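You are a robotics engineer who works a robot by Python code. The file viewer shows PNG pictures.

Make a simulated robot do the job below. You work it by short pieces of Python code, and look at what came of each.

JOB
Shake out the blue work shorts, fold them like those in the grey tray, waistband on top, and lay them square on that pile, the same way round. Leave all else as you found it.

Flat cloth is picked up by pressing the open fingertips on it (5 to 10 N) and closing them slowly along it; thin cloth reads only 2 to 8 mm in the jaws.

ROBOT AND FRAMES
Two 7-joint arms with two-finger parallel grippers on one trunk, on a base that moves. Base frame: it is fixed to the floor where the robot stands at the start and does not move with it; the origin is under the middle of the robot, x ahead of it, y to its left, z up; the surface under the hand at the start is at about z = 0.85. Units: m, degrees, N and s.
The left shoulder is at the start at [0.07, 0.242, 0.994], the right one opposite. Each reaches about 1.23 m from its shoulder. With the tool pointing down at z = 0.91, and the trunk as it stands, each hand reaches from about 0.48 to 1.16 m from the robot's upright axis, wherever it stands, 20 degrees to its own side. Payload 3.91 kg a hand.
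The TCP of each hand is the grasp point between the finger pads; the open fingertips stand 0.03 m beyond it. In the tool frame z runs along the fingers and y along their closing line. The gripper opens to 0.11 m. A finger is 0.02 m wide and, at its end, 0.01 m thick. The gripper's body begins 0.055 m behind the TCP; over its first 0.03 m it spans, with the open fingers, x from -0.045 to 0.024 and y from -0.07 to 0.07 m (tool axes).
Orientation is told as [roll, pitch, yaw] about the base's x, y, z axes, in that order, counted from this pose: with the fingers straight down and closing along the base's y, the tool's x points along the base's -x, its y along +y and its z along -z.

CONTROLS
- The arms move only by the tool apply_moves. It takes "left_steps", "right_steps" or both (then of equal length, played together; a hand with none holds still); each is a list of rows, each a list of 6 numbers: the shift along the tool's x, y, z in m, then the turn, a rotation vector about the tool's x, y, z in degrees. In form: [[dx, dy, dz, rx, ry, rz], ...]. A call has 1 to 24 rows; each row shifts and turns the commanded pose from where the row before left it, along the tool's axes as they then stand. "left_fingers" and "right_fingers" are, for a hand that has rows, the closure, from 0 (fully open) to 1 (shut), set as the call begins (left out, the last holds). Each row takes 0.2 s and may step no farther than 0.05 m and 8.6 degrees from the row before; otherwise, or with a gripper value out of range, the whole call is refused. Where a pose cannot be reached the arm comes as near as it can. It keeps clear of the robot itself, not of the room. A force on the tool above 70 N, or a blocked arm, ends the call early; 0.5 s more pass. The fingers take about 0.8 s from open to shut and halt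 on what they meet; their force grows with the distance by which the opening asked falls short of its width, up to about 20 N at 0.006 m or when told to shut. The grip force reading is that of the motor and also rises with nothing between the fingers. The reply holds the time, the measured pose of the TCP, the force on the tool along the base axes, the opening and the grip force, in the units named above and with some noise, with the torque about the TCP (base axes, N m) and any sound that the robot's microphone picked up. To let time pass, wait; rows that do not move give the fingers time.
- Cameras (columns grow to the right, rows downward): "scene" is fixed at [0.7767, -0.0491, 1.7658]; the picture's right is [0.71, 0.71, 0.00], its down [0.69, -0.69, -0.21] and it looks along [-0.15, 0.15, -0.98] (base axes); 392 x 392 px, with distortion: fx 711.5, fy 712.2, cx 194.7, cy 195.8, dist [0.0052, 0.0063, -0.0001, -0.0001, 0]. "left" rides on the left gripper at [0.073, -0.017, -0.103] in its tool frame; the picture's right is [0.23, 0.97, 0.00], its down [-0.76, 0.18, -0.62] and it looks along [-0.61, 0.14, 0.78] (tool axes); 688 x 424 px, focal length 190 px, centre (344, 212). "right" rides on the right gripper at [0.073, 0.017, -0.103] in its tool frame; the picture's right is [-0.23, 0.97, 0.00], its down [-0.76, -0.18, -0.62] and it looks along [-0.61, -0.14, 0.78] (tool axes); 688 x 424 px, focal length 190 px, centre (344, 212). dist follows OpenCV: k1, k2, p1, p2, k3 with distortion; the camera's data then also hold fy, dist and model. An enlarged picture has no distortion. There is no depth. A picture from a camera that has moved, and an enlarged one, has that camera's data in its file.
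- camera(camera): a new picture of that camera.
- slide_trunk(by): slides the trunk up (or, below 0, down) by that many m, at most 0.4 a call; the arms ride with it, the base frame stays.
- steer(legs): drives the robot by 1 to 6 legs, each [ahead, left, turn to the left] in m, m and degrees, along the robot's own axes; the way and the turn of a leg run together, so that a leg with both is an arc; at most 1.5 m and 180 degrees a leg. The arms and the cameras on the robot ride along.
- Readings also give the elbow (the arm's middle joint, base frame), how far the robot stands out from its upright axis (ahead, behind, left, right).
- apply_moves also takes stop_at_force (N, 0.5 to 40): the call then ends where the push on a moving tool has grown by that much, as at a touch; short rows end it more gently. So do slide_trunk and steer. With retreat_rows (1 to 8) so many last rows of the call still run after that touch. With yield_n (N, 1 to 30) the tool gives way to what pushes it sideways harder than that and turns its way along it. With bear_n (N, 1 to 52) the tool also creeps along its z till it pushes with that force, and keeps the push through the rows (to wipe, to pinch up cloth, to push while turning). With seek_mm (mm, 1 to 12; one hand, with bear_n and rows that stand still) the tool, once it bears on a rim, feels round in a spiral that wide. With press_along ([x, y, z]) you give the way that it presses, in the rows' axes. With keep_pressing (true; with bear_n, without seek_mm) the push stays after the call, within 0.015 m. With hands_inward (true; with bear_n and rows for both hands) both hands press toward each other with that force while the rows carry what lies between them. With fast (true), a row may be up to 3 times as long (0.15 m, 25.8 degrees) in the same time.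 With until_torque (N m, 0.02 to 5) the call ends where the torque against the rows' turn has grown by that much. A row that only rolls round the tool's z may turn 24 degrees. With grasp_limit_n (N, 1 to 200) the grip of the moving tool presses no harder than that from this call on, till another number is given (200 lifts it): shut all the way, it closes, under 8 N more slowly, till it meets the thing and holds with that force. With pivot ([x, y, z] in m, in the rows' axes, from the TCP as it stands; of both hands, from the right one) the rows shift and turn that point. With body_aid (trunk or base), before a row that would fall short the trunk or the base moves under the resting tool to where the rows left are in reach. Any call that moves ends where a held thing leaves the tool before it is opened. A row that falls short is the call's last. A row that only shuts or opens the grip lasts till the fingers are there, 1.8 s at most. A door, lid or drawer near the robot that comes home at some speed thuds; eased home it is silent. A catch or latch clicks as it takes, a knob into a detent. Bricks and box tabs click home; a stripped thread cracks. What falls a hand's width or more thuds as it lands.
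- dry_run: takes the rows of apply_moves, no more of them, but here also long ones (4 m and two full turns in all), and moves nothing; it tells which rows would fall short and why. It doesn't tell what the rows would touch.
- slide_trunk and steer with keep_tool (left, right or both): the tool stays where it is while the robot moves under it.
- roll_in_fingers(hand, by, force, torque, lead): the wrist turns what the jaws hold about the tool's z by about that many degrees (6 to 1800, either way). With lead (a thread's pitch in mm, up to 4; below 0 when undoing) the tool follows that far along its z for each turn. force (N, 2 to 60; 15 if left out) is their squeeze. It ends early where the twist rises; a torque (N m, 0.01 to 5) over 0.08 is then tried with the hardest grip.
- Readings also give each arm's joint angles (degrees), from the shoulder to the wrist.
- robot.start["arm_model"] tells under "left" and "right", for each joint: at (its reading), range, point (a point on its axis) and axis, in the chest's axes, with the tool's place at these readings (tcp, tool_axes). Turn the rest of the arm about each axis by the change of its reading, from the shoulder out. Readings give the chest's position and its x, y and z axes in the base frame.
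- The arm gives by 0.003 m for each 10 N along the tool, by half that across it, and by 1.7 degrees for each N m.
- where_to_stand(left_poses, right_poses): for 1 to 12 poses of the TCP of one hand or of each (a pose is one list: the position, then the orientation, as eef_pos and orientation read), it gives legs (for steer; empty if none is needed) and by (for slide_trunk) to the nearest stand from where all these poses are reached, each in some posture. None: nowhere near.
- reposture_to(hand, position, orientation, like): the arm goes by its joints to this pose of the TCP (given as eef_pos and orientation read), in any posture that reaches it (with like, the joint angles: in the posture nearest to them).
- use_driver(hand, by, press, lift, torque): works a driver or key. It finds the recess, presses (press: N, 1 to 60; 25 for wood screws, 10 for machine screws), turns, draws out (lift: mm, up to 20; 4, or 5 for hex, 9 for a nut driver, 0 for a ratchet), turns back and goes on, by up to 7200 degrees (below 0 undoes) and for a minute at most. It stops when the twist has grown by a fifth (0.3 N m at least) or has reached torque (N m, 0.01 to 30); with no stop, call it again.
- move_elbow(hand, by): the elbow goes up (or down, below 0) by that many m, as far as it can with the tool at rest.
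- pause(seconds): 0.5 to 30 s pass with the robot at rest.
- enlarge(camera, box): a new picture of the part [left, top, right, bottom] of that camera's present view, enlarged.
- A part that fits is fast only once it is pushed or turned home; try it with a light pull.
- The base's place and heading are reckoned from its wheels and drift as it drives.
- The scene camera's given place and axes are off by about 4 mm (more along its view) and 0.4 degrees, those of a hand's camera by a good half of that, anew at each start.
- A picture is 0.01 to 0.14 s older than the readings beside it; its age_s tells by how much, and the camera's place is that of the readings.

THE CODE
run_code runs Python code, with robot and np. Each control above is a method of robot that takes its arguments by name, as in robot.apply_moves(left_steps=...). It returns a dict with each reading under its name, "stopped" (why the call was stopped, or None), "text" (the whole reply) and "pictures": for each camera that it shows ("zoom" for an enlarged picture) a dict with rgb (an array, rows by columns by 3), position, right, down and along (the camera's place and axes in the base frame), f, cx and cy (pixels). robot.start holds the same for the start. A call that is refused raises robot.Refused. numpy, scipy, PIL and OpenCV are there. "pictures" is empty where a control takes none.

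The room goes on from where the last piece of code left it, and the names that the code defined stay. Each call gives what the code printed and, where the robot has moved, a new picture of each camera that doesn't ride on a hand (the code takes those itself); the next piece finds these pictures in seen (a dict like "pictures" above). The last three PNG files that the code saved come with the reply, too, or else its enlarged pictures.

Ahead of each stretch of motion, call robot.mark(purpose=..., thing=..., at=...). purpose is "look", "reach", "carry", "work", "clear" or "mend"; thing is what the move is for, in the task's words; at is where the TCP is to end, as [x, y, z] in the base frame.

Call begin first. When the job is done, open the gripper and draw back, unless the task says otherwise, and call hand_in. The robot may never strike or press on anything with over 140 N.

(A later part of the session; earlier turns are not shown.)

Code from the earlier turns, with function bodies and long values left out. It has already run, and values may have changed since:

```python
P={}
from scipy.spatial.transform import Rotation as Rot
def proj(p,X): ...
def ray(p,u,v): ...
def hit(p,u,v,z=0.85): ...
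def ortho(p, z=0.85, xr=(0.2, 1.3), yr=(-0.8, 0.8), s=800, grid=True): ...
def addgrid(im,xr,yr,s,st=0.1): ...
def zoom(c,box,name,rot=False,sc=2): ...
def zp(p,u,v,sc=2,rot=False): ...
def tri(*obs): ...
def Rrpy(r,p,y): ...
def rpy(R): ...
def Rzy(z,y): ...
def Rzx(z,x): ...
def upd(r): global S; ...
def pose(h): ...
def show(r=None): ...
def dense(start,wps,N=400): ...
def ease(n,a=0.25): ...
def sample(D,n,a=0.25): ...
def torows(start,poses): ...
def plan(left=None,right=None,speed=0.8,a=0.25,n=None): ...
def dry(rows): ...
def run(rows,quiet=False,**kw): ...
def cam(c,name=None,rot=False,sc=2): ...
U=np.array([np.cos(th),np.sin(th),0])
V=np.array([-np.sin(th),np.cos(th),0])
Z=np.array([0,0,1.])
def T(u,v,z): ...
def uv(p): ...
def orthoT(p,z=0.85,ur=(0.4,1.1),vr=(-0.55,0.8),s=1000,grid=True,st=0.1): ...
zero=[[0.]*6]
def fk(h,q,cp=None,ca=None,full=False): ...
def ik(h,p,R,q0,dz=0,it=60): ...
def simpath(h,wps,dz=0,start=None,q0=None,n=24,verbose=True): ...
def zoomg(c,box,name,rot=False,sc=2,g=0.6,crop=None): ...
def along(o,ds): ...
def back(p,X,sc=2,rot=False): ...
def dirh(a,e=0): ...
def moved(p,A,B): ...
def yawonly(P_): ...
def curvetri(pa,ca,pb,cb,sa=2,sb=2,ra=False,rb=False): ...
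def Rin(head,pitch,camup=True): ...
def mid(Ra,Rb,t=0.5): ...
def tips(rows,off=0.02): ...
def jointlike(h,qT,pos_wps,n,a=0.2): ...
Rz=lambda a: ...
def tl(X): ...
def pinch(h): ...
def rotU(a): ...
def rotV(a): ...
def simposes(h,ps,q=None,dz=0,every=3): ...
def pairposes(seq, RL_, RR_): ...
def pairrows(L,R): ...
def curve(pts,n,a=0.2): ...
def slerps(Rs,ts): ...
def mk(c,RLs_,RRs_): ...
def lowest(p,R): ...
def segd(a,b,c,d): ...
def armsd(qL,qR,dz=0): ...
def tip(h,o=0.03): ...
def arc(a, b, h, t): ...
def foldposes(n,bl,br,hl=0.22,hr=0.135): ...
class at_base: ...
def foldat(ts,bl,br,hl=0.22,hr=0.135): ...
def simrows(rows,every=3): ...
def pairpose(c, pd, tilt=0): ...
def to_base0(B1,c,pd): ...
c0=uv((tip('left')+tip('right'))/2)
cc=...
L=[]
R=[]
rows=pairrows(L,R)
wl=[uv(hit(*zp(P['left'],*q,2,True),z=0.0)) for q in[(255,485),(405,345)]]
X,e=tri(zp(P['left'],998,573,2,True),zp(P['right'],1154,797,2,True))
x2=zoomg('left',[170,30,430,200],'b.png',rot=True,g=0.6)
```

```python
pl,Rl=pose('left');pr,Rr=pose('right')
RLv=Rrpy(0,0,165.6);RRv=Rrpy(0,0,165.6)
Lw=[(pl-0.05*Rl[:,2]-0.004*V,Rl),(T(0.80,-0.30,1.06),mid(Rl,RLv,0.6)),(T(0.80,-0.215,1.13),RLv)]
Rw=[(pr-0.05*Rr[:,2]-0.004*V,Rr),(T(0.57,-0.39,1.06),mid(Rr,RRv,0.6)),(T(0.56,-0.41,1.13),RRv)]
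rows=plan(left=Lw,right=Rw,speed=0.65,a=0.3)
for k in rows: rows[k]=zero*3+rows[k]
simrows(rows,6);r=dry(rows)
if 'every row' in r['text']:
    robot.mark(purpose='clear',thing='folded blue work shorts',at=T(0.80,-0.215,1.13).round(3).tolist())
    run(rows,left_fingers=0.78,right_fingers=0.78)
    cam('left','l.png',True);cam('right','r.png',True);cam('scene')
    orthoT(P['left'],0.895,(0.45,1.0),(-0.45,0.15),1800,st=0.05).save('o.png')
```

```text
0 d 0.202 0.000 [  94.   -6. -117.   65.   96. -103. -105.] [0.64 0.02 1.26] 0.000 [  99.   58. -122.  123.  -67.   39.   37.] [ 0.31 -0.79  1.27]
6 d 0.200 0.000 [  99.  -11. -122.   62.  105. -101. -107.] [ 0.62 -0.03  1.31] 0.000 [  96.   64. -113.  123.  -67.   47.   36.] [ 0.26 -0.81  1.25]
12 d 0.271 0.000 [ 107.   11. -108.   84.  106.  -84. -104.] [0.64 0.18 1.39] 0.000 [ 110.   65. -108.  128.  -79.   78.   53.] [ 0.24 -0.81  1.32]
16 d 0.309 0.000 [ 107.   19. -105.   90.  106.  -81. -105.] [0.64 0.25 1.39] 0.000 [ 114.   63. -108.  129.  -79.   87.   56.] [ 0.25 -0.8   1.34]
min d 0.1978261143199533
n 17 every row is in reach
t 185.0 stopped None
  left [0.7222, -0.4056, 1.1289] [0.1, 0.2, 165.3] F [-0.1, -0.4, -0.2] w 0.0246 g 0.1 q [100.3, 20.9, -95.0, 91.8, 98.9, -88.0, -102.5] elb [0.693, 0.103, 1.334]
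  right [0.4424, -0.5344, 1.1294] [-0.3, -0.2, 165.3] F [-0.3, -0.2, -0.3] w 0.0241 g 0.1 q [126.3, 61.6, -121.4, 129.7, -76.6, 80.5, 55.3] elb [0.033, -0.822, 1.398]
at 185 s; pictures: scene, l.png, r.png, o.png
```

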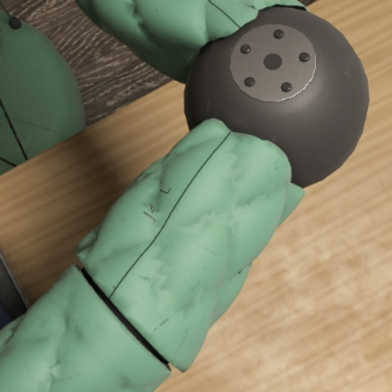

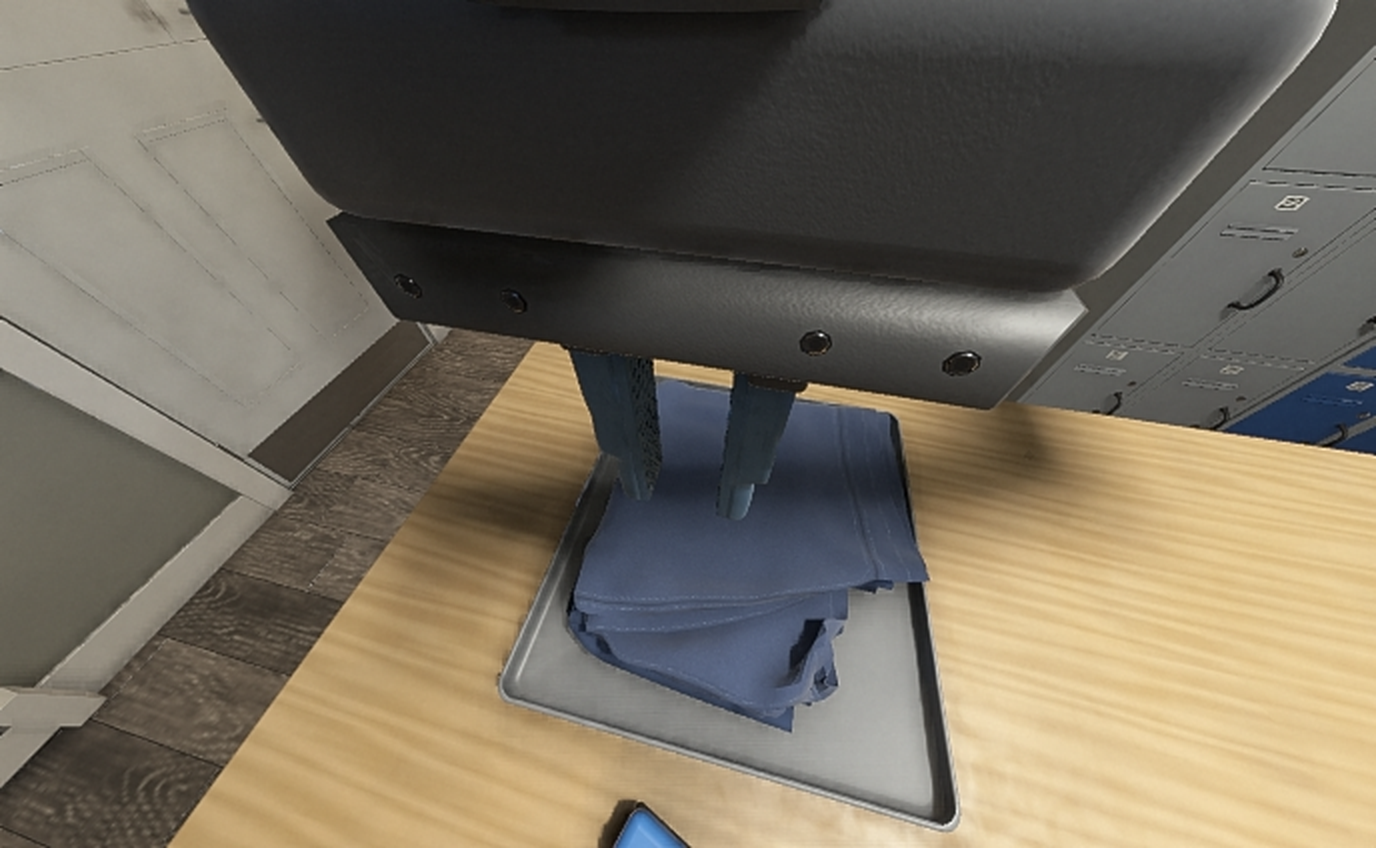

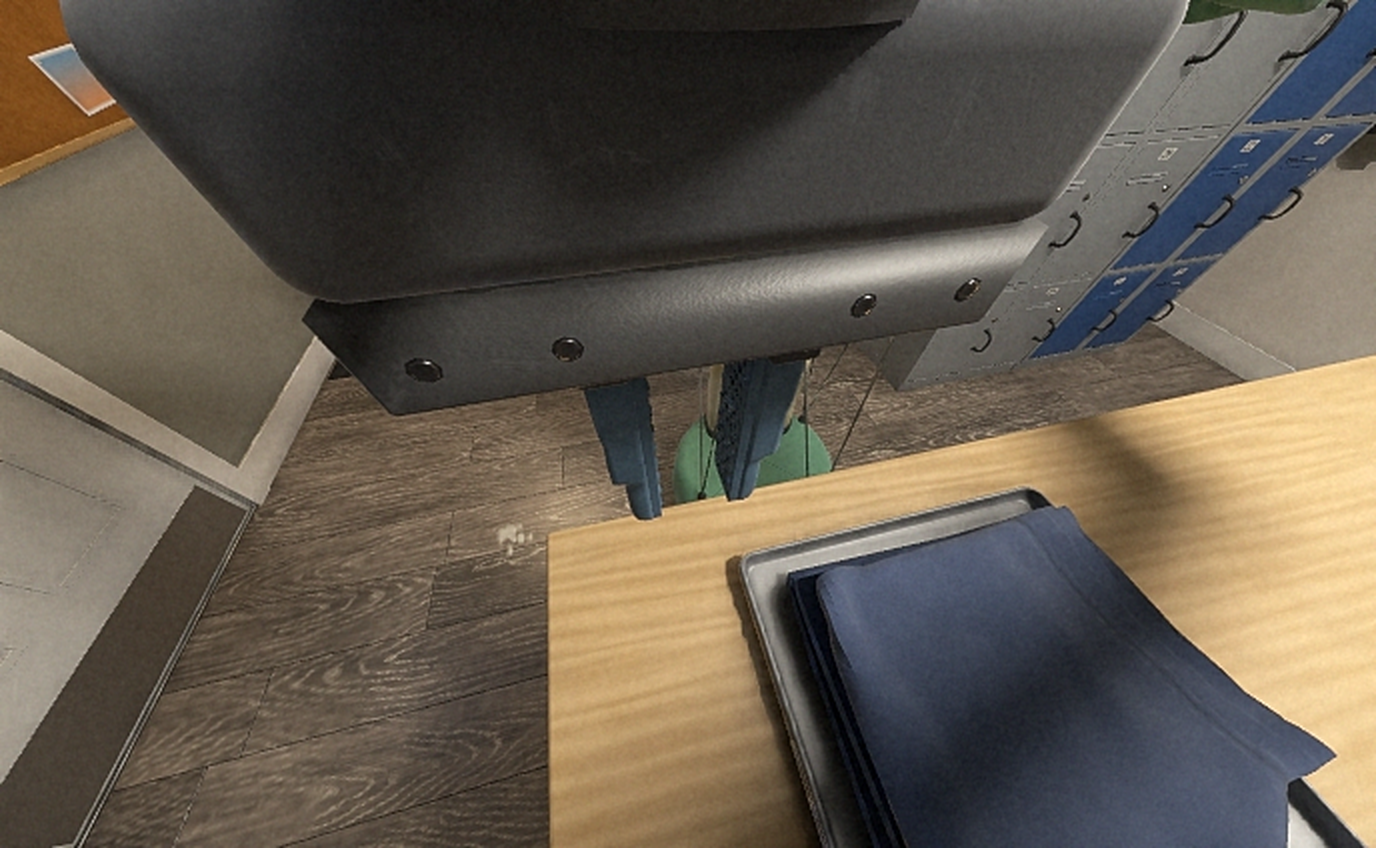

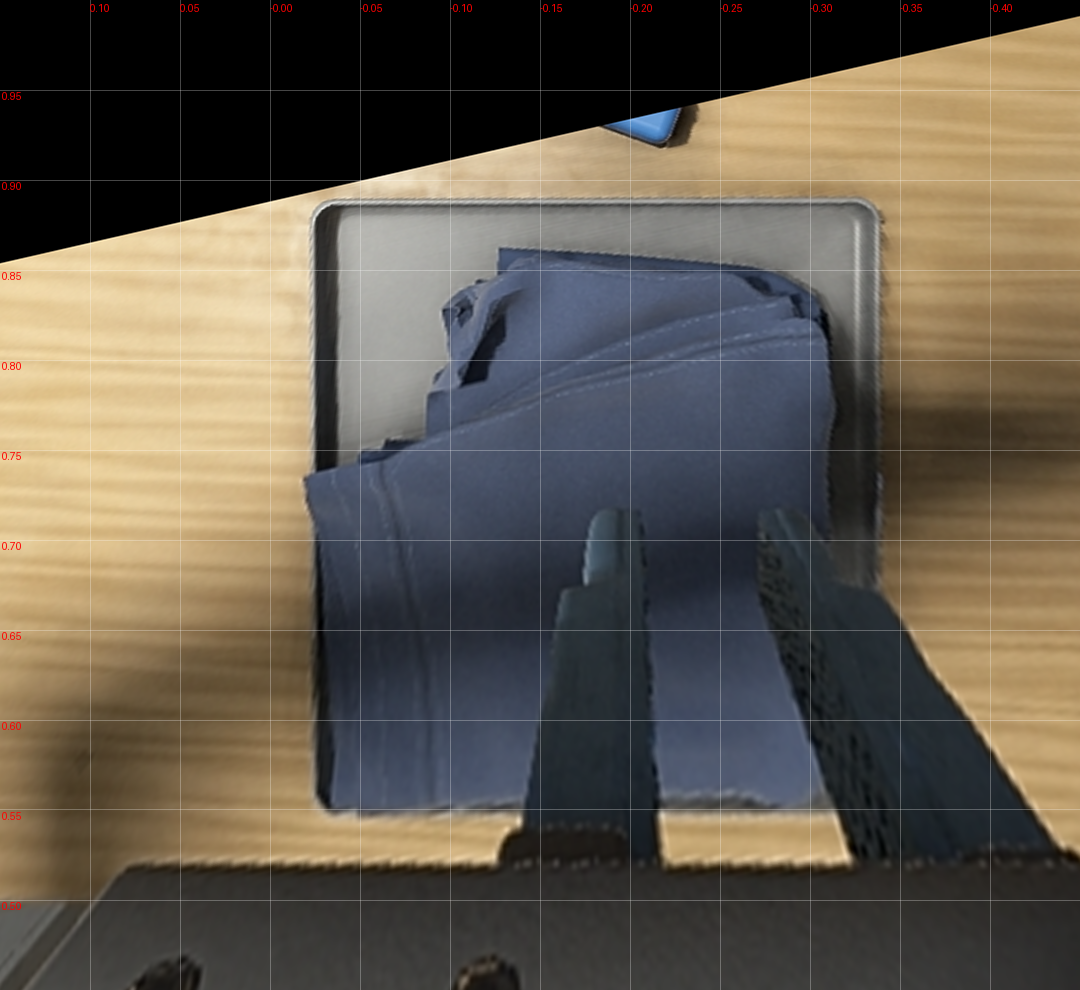

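```python
fin_L,fin_R=P['left'],P['right']
y1=zoomg('left',[250,50,330,135],'a.png',rot=True,g=0.6)
y2=zoomg('left',[200,40,430,240],'b.png',rot=True,g=0.7)
orthoT(P['right'],0.90,(0.45,0.8),(-0.45,0.15),1800,st=0.05).save('o.png')
for nm,a,b in[('curl top',(1135,400),(843,621)),('curl base',(1065,722),(795,705))]:
    X,e=tri(zp(x2,*a,2,True),zp(fin_L,*b,2,True));print(nm,uv(X),e)
X,e=tri(zp(fin_L,928,580,2,True),zp(fin_R,1336,756,2,True));print('waist far',uv(X),e)
X,e=tri(zp(fin_L,888,414,2,True),zp(fin_R,1066,507,2,True));print('waist near',uv(X),e)
X,e=tri(zp(fin_L,836,406,2,True),zp(fin_R,1018,518,2,True));print('seam near',uv(X),e)
```

```text
curl top [ 0.7865 -0.0968  0.9132] [0.0018 0.0018]
curl base [ 0.8489 -0.1271  0.9035] [0.0017 0.0017]
waist far [ 0.743  -0.0299  0.9145] [0. 0.]
waist near [ 0.5593 -0.0391  0.9036] [0. 0.]
seam near [ 0.5595 -0.0948  0.9048] [0.0014 0.0014]
at 185 s; pictures: a.png, b.png, o.png
```

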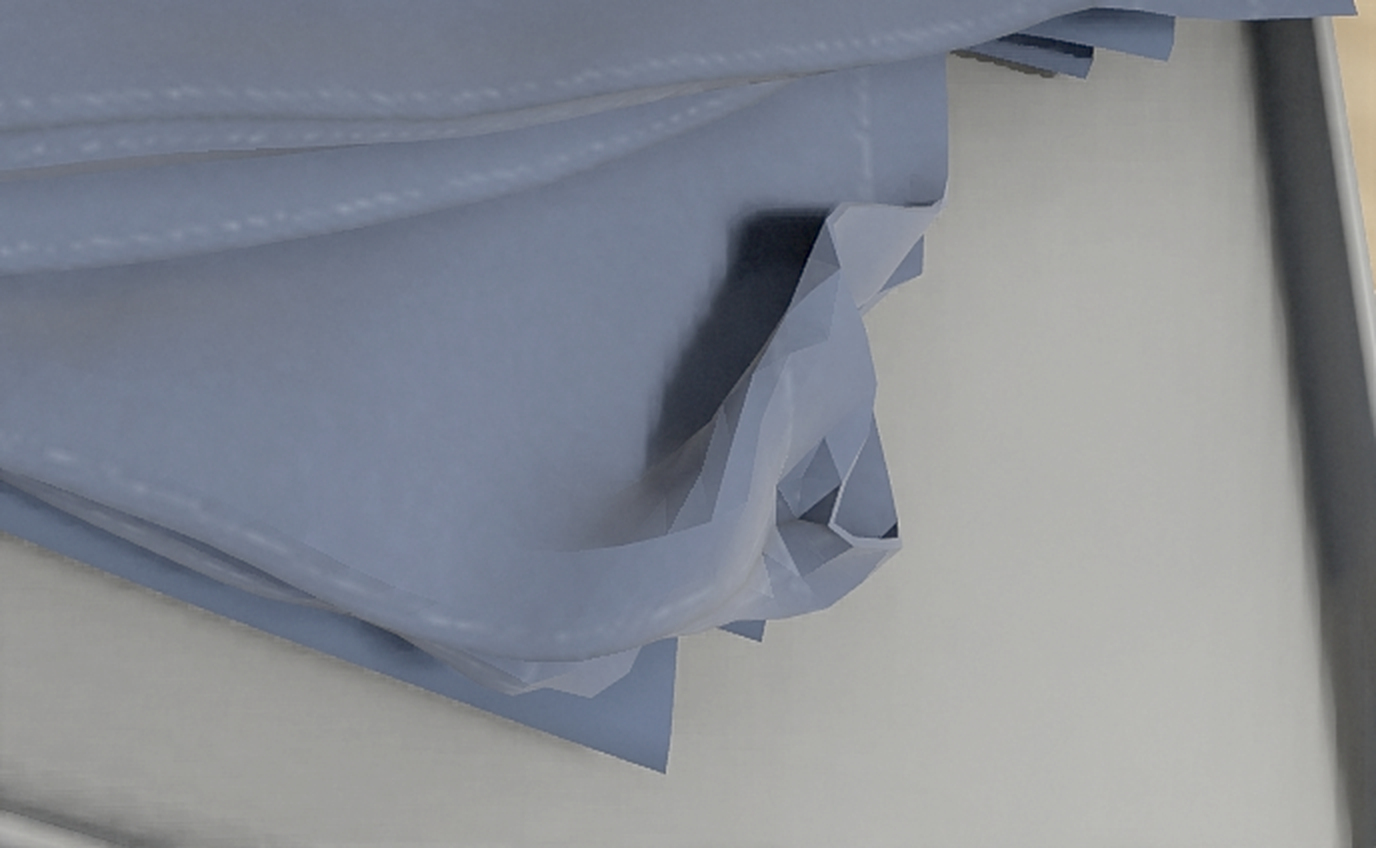

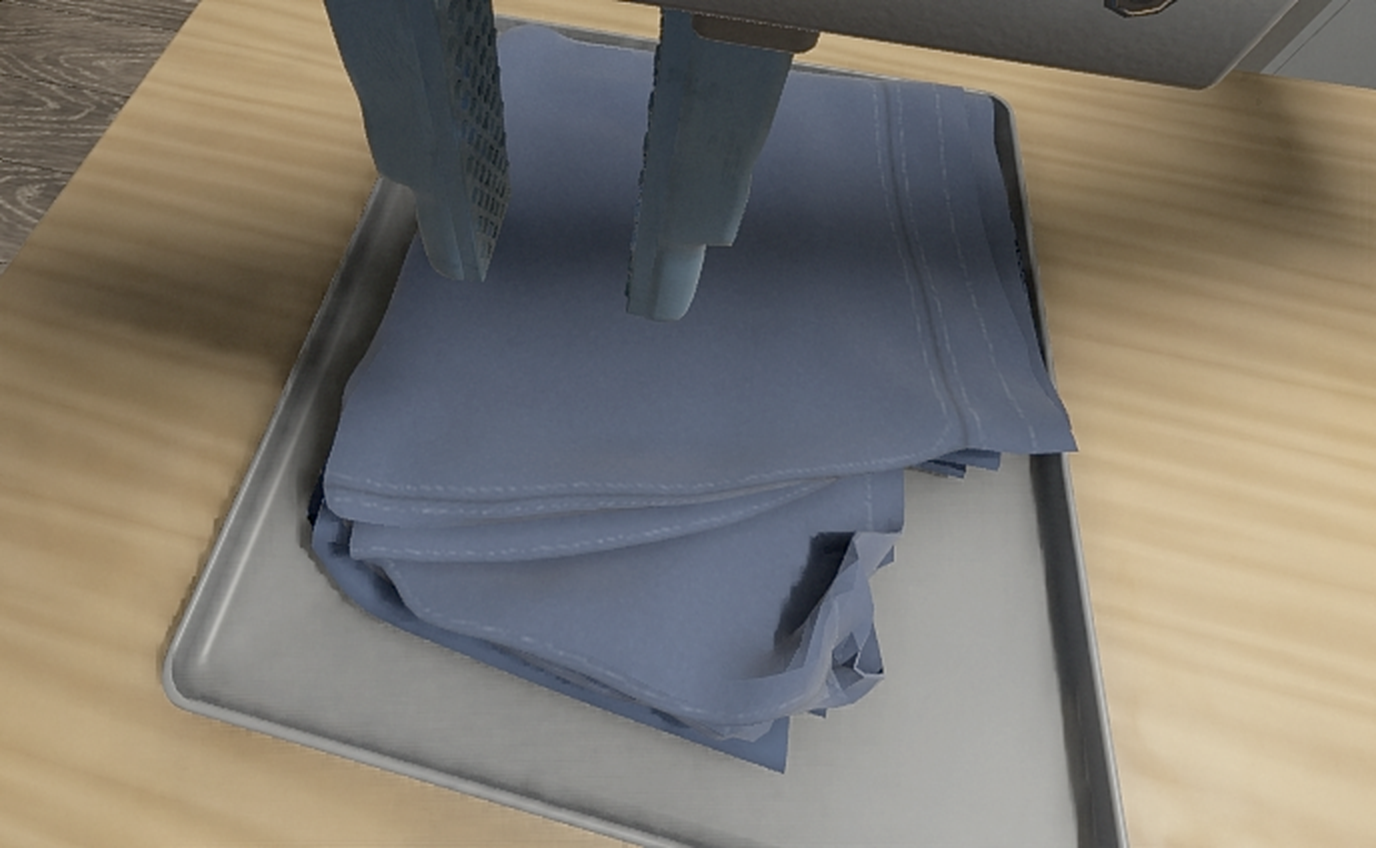

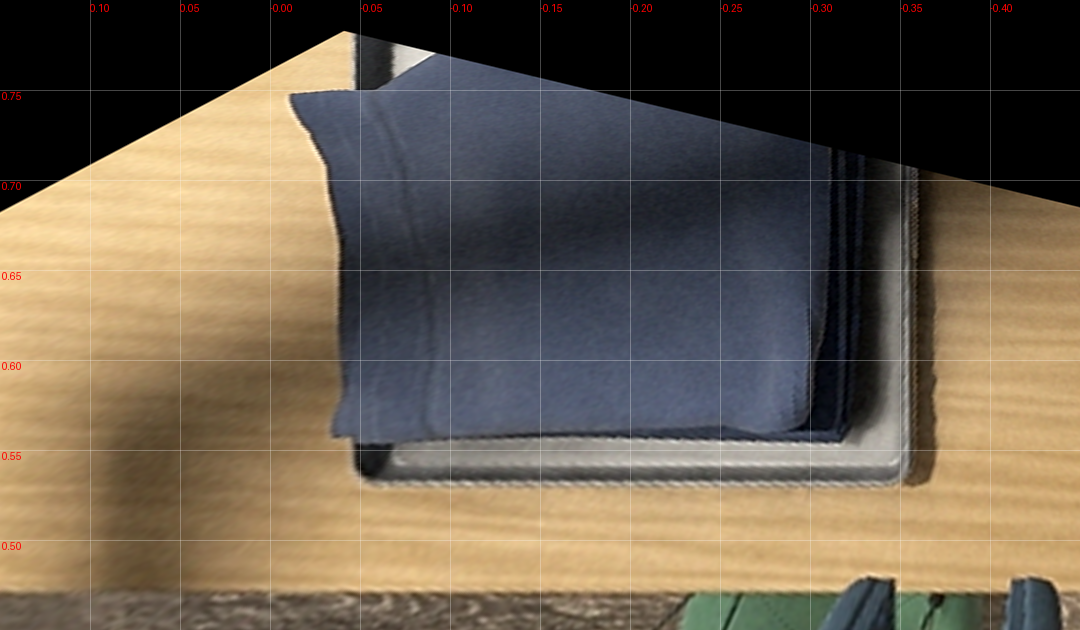

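```python
dS=np.array([0.45,0.89]);dS/=np.linalg.norm(dS);dW=U*dS[0]+V*dS[1]
axis=np.cross(Z,dW)
RS=Rot.from_rotvec(-axis*np.radians(12)).as_matrix()@Rrpy(0,0,152);print(uv(RS[:,2]),uv(RS[:,0]))
pS=T(0.812,-0.152,0.94)-0.03*RS[:,2]
endp=T(0.845,-0.075,0.897)-0.03*RS[:,2]
pts=lowest(endp,RS);print(np.hypot(pts[:,0]-0.972,pts[:,1]-0.015).round(3))
rows=plan(left=[(pS,RS)],speed=0.6);simrows(rows,10);r=dry(rows)
if 'every row' in r['text']:
    robot.mark(purpose='mend',thing='curled hem corner of the blue work shorts',at=pS.round(3).tolist())
    run(rows,left_fingers=1.0)
    cam('left','l.png',True);y3=zoomg('left',[240,60,400,190],'a.png',rot=True,g=0.6)
```

```text
[ 0.0938  0.1855 -0.9781] [ 0.9697 -0.2396  0.0476]
[0.165 0.169 0.253 0.259 0.106 0.111 0.219 0.225 0.149 0.154 0.171 0.14
 0.159]
0 d 0.316 0.000 [ 100.   21.  -96.   91.   99.  -88. -104.] [0.65 0.26 1.33]
7 d 0.321 0.000 [  94.   21. -106.   93.   86.  -85. -114.] [0.65 0.27 1.28]
min d 0.3157971572624736
n 8 every row is in reach
t 187.1 stopped None
  left [0.7433, -0.3533, 0.969] [-12.0, 2.6, 151.9] F [-0.1, -0.2, 0.3] w 0.0 g 16.0 q [95.2, 21.7, -105.3, 94.5, 86.1, -85.9, -113.1] elb [0.7, 0.11, 1.279]
  right [0.4418, -0.5344, 1.1297] [-0.3, -0.2, 165.3] F [-0.1, -0.3, 0.1] w 0.0241 g 0.1 q [126.5, 61.7, -121.2, 129.7, -76.3, 80.7, 55.3] elb [0.032, -0.822, 1.396]
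at 187 s; pictures: scene, l.png, a.png
```

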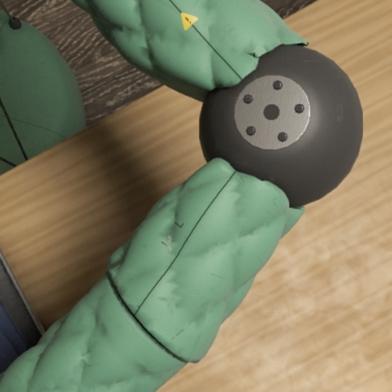

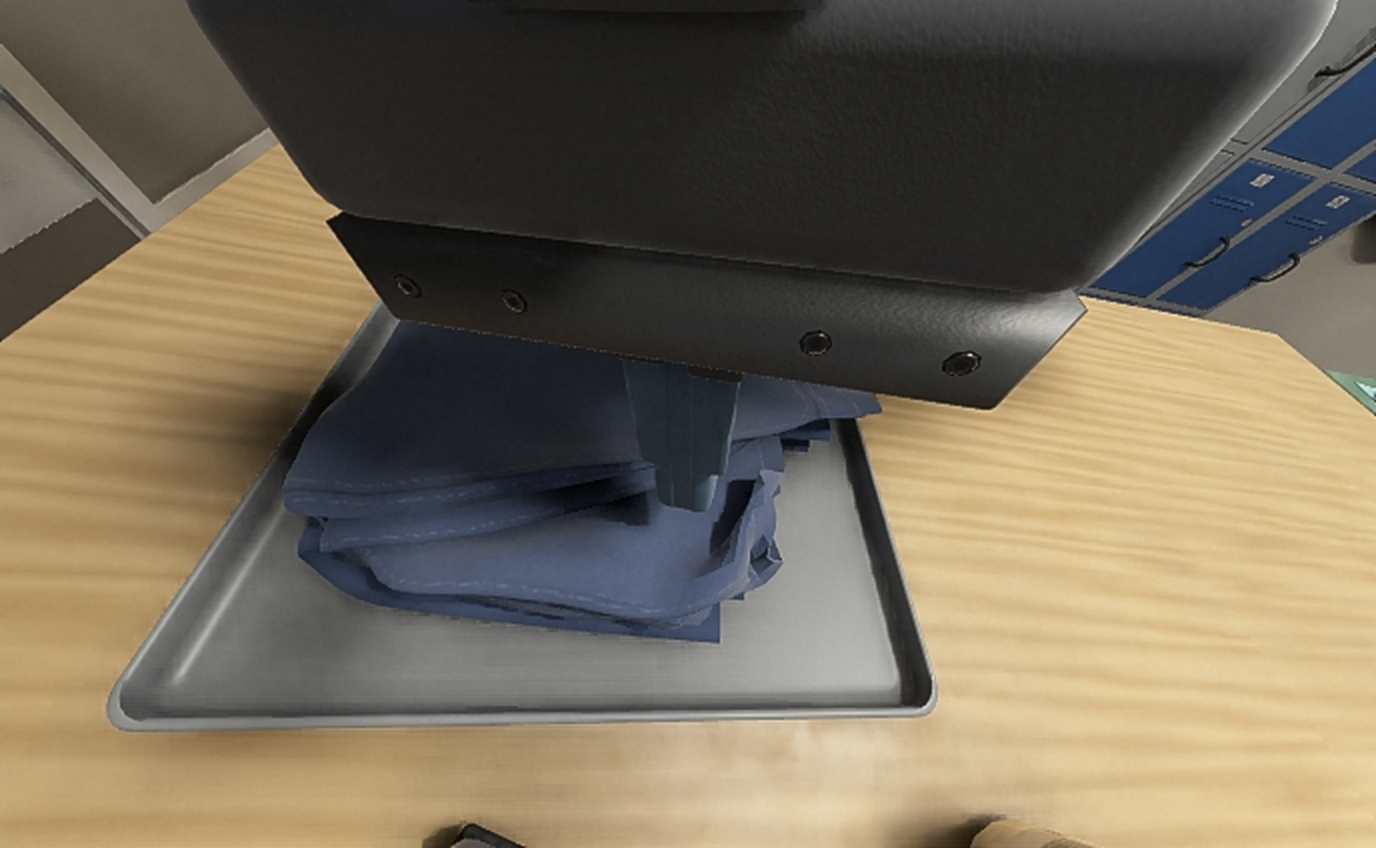

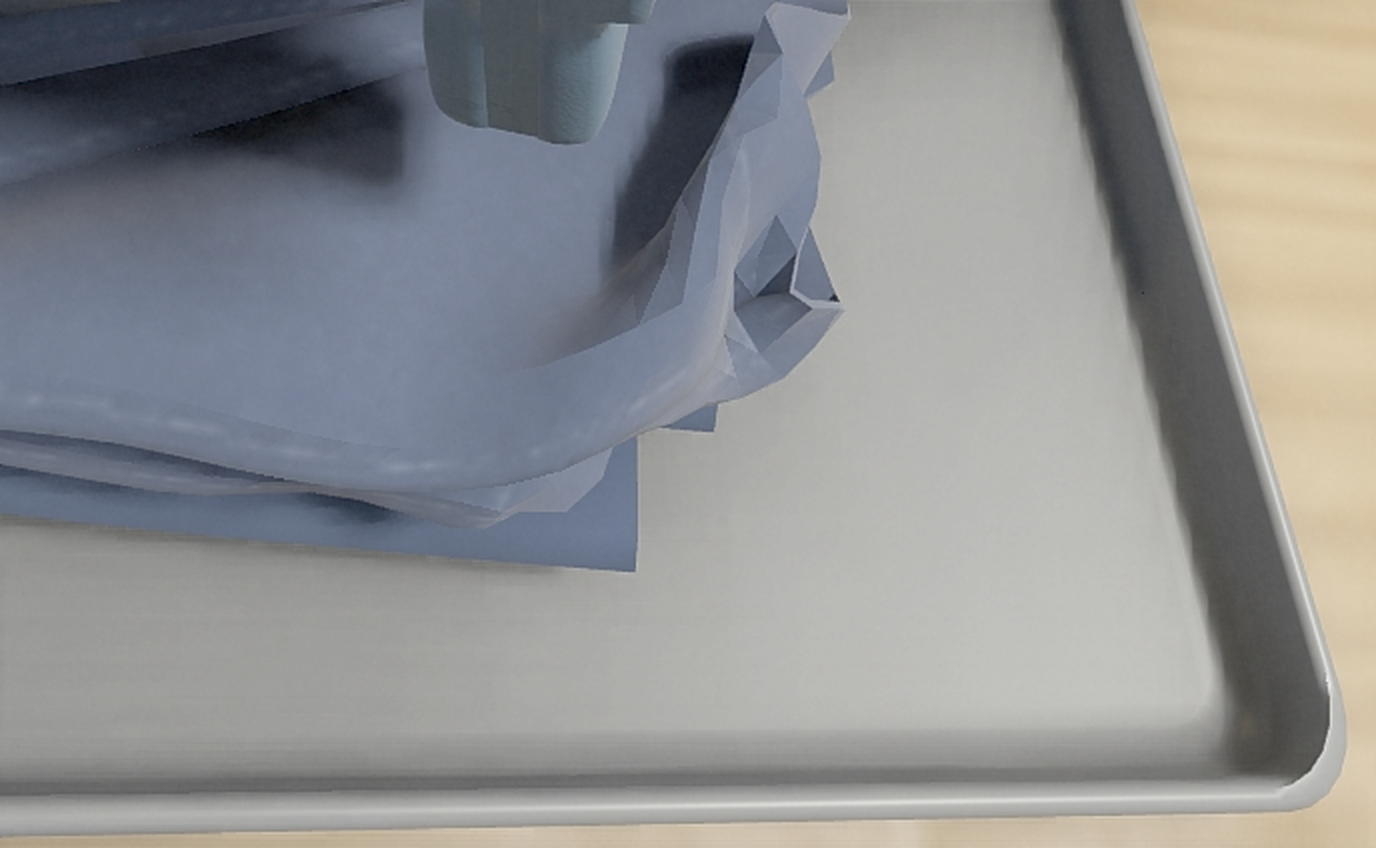

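```python
import inspect
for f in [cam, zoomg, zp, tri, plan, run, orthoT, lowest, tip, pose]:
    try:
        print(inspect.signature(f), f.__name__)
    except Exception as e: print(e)
cam('left','l.png',True)
cam('right','r.png',True)
cam('scene','s.png',False)
print(pose('left'), tip('left'), uv(tip('left')))
print(RS)
```

```text
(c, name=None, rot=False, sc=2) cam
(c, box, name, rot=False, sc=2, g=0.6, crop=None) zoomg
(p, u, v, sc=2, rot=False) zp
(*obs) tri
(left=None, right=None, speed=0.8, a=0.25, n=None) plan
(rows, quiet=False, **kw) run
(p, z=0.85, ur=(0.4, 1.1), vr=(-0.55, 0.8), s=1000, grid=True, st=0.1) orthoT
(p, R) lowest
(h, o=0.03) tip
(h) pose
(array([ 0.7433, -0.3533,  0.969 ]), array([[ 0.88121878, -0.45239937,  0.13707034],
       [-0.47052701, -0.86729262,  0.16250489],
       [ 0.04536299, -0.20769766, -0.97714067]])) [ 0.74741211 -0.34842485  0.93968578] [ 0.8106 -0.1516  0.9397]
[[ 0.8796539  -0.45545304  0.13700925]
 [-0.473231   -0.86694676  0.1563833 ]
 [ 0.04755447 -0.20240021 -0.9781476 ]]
at 187 s; pictures: l.png, r.png, s.png
```

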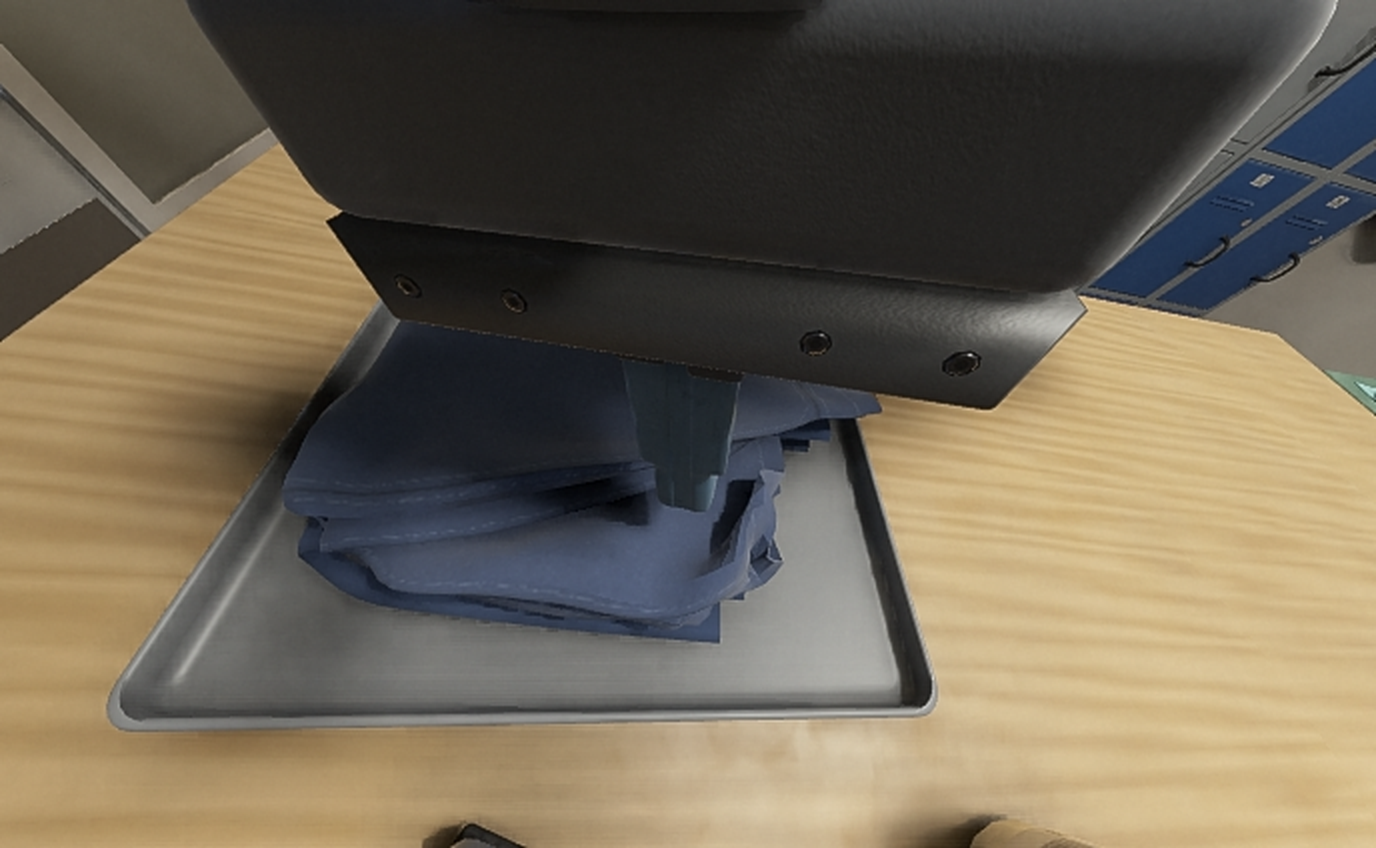

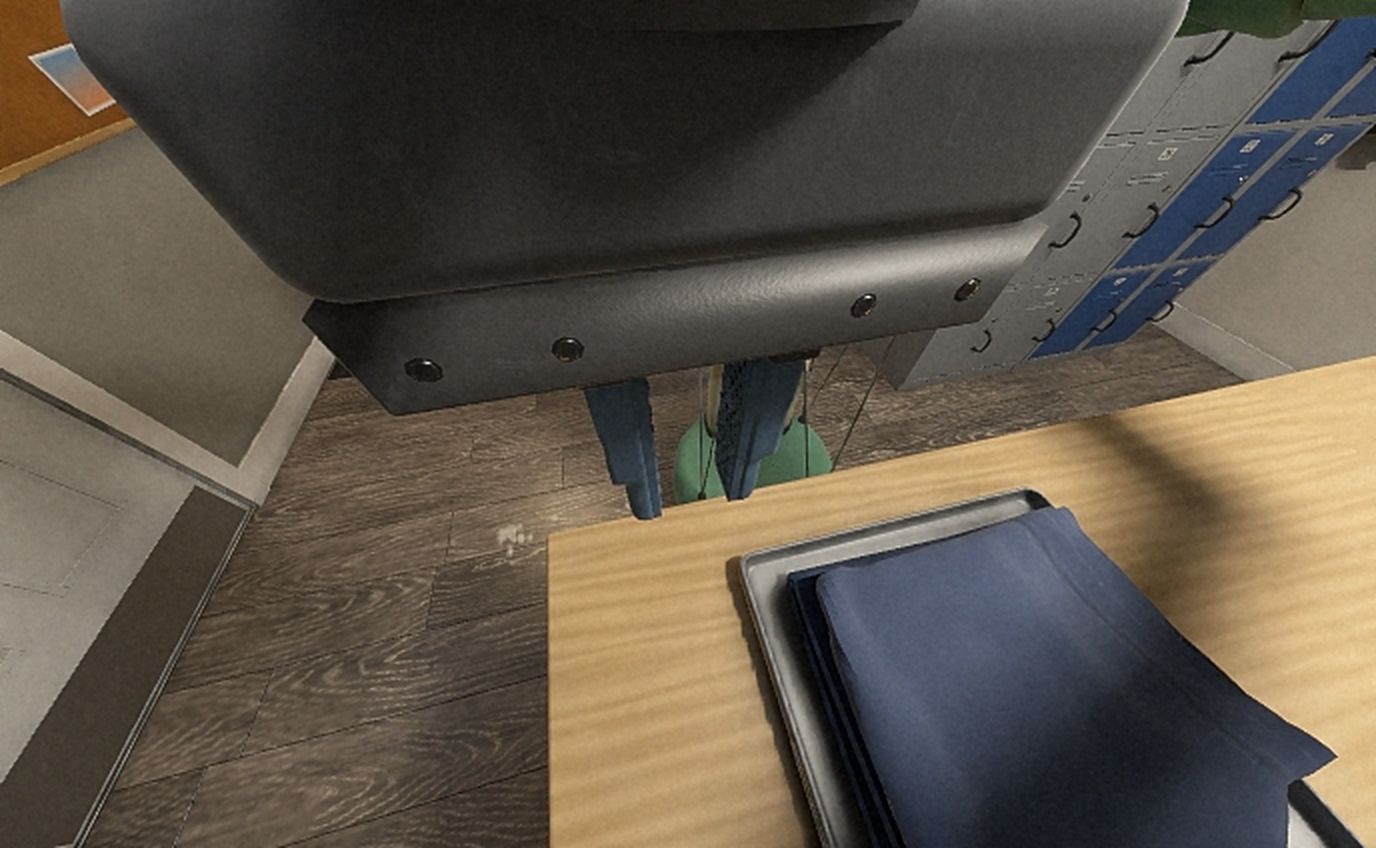

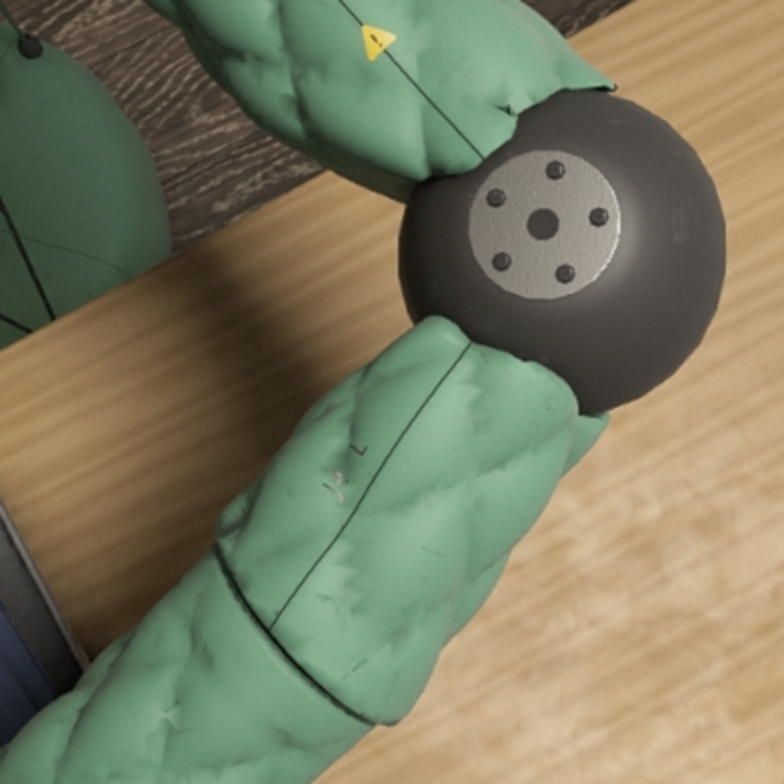

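```python
z=zoomg('left',[270,90,410,230],'z1.png',True)
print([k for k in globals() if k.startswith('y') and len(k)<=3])
z2=zoomg('left',[270,80,560,280],'z2.png',True)
```

```text
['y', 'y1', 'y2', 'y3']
at 187 s; pictures: z1.png, z2.png
```

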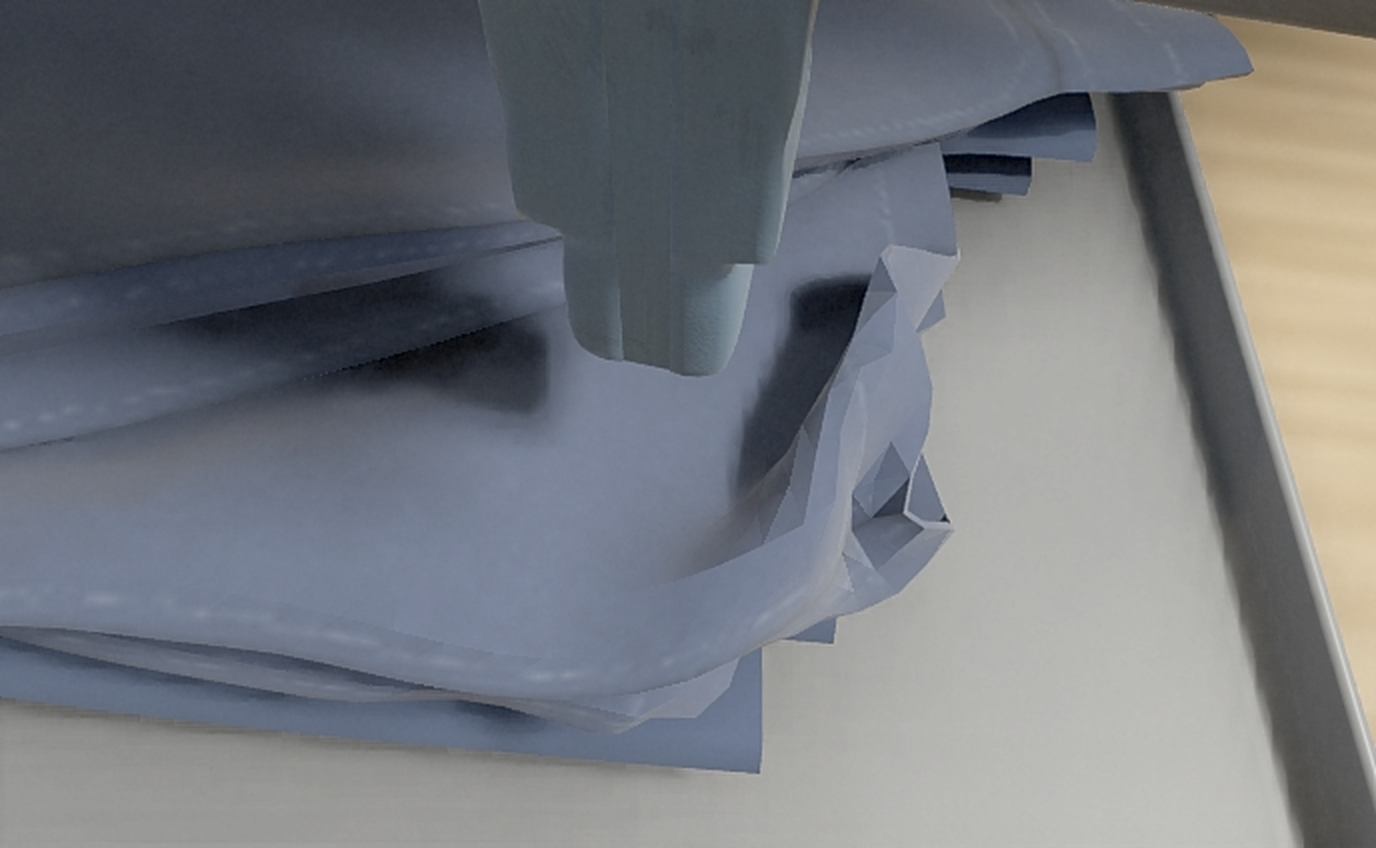

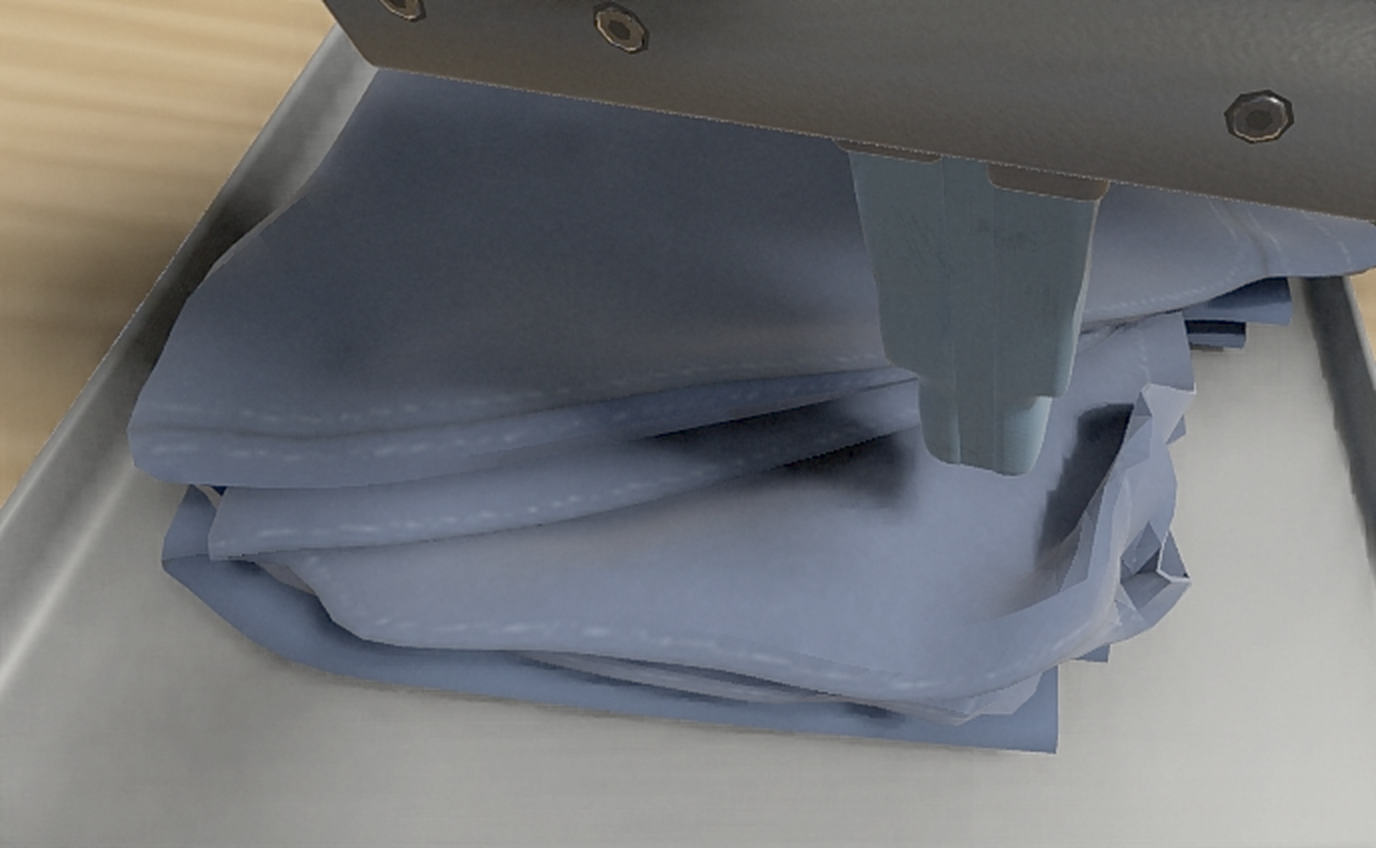

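```python
from PIL import Image
def sv(p,name,g=0.6):
    a=(255*(p['rgb']/255.)**g).astype(np.uint8)[::-1,::-1]
    Image.fromarray(a).resize((a.shape[1]*2,a.shape[0]*2),Image.BICUBIC).save(name)
sv(y1,'y1.png'); sv(y2,'y2.png')
for p in (y1,y2,y3,z): print(uv(np.array(p['position'])),p['f'])
```

```text
[ 0.8735 -0.1971  1.2318] 949.2
[ 0.8735 -0.1971  1.2318] 403.4
[ 0.8733 -0.1786  1.076 ] 620.6
[ 0.8733 -0.1786  1.076 ] 576.3
at 187 s; pictures: y1.png, y2.png
```

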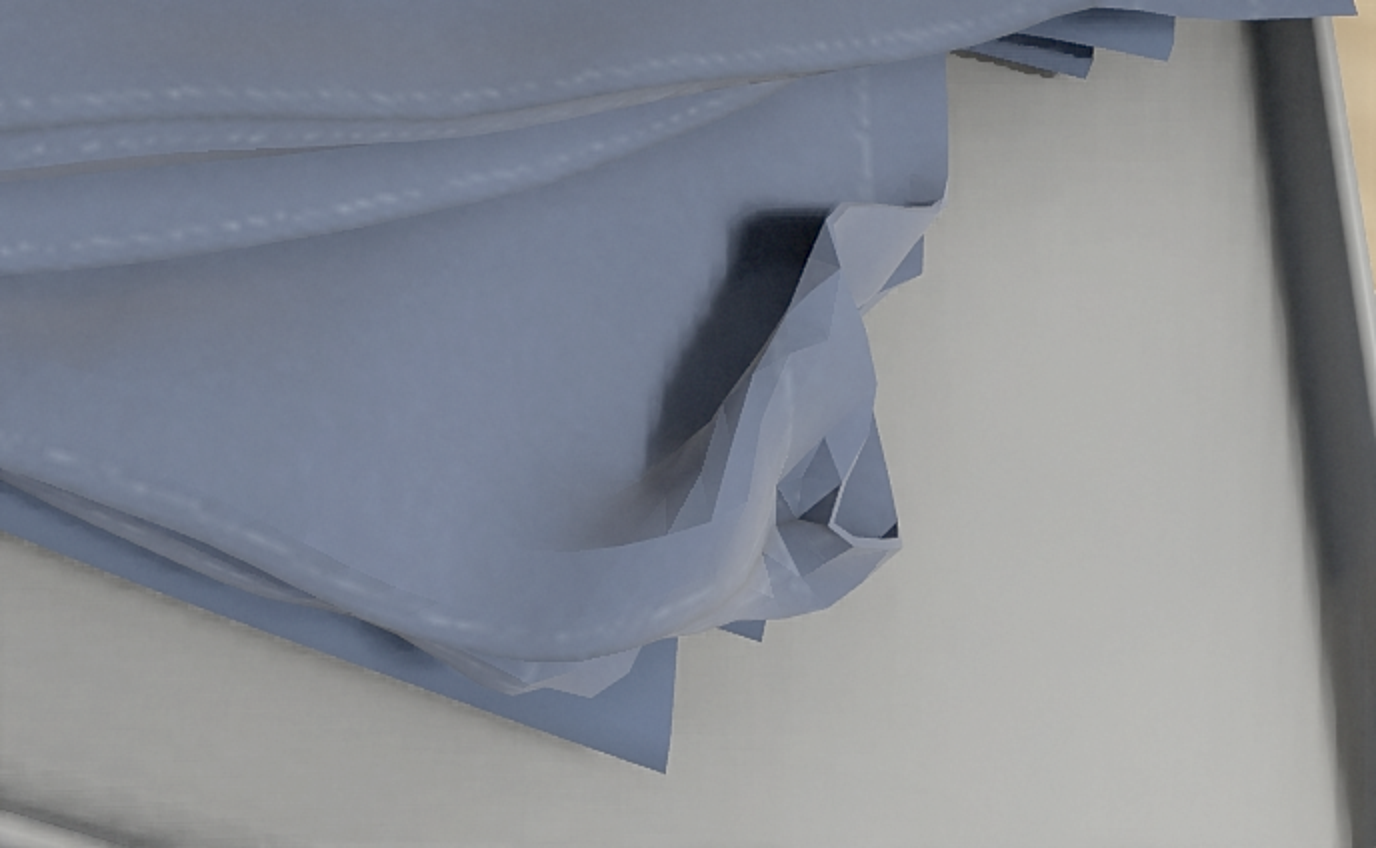

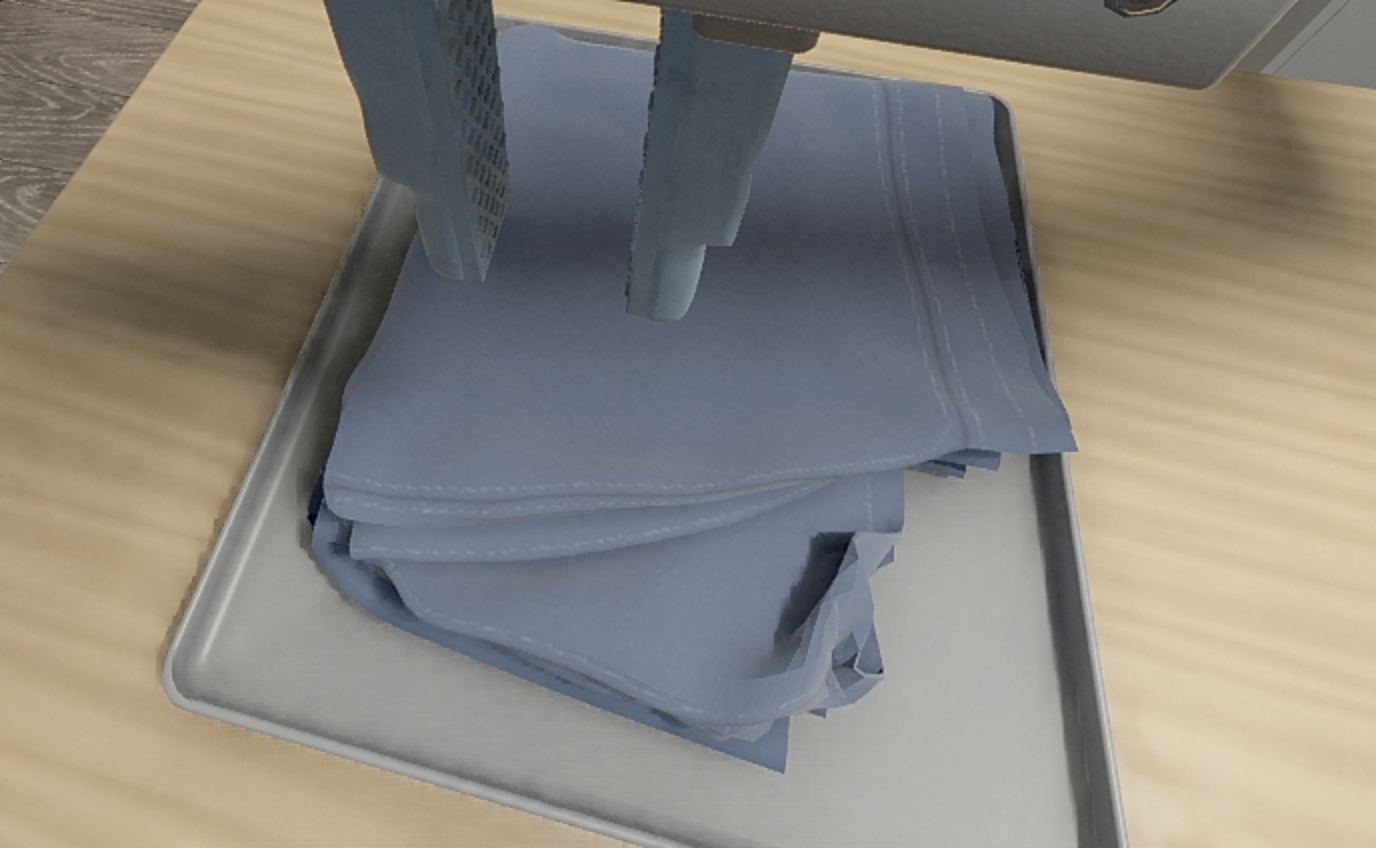

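```python
def tr(a,b):
    r=tri(zp(y1,*a,2,True),zp(z,*b,2,True))
    return r
try:
    for nm,a,b in [('shadow corner',(738,210),(795,285)),('curl top',(838,207),(888,246)),('hem base',(942,202),(958,255)),('tip',(900,542),(950,525)),('pile corner',(667,772),(761,772)),('lower leg',(515,694),(620,730)),('curl ridge',(712,520),(803,528)),('pile c2',(763,640),(835,642))]:
        r=tr(a,b); print(nm,r if not isinstance(r,tuple) else (uv(r[0]),r[1:]), uv(r) if not isinstance(r,tuple) else '')
except Exception as e:
    print(e)
```

```text
shadow corner (array([ 0.7902, -0.1219,  0.9015]), (array([0., 0.]),)) 
curl top (array([ 0.7912, -0.112 ,  0.9204]), (array([0.0003, 0.0003]),)) 
hem base (array([ 0.7819, -0.0909,  0.9019]), (array([0.0003, 0.0003]),)) 
tip (array([ 0.8279, -0.0964,  0.8962]), (array([0.0004, 0.0004]),)) 
pile corner (array([ 0.861 , -0.1219,  0.8676]), (array([0.0001, 0.0001]),)) 
lower leg (array([ 0.8581, -0.1497,  0.898 ]), (array([0.0005, 0.0005]),)) 
curl ridge (array([ 0.8337, -0.1271,  0.9143]), (array([0.0001, 0.0001]),)) 
pile c2 (array([ 0.8424, -0.1103,  0.8751]), (array([0.0001, 0.0001]),))
at 187 s; pictures: none, as the robot has not moved
```

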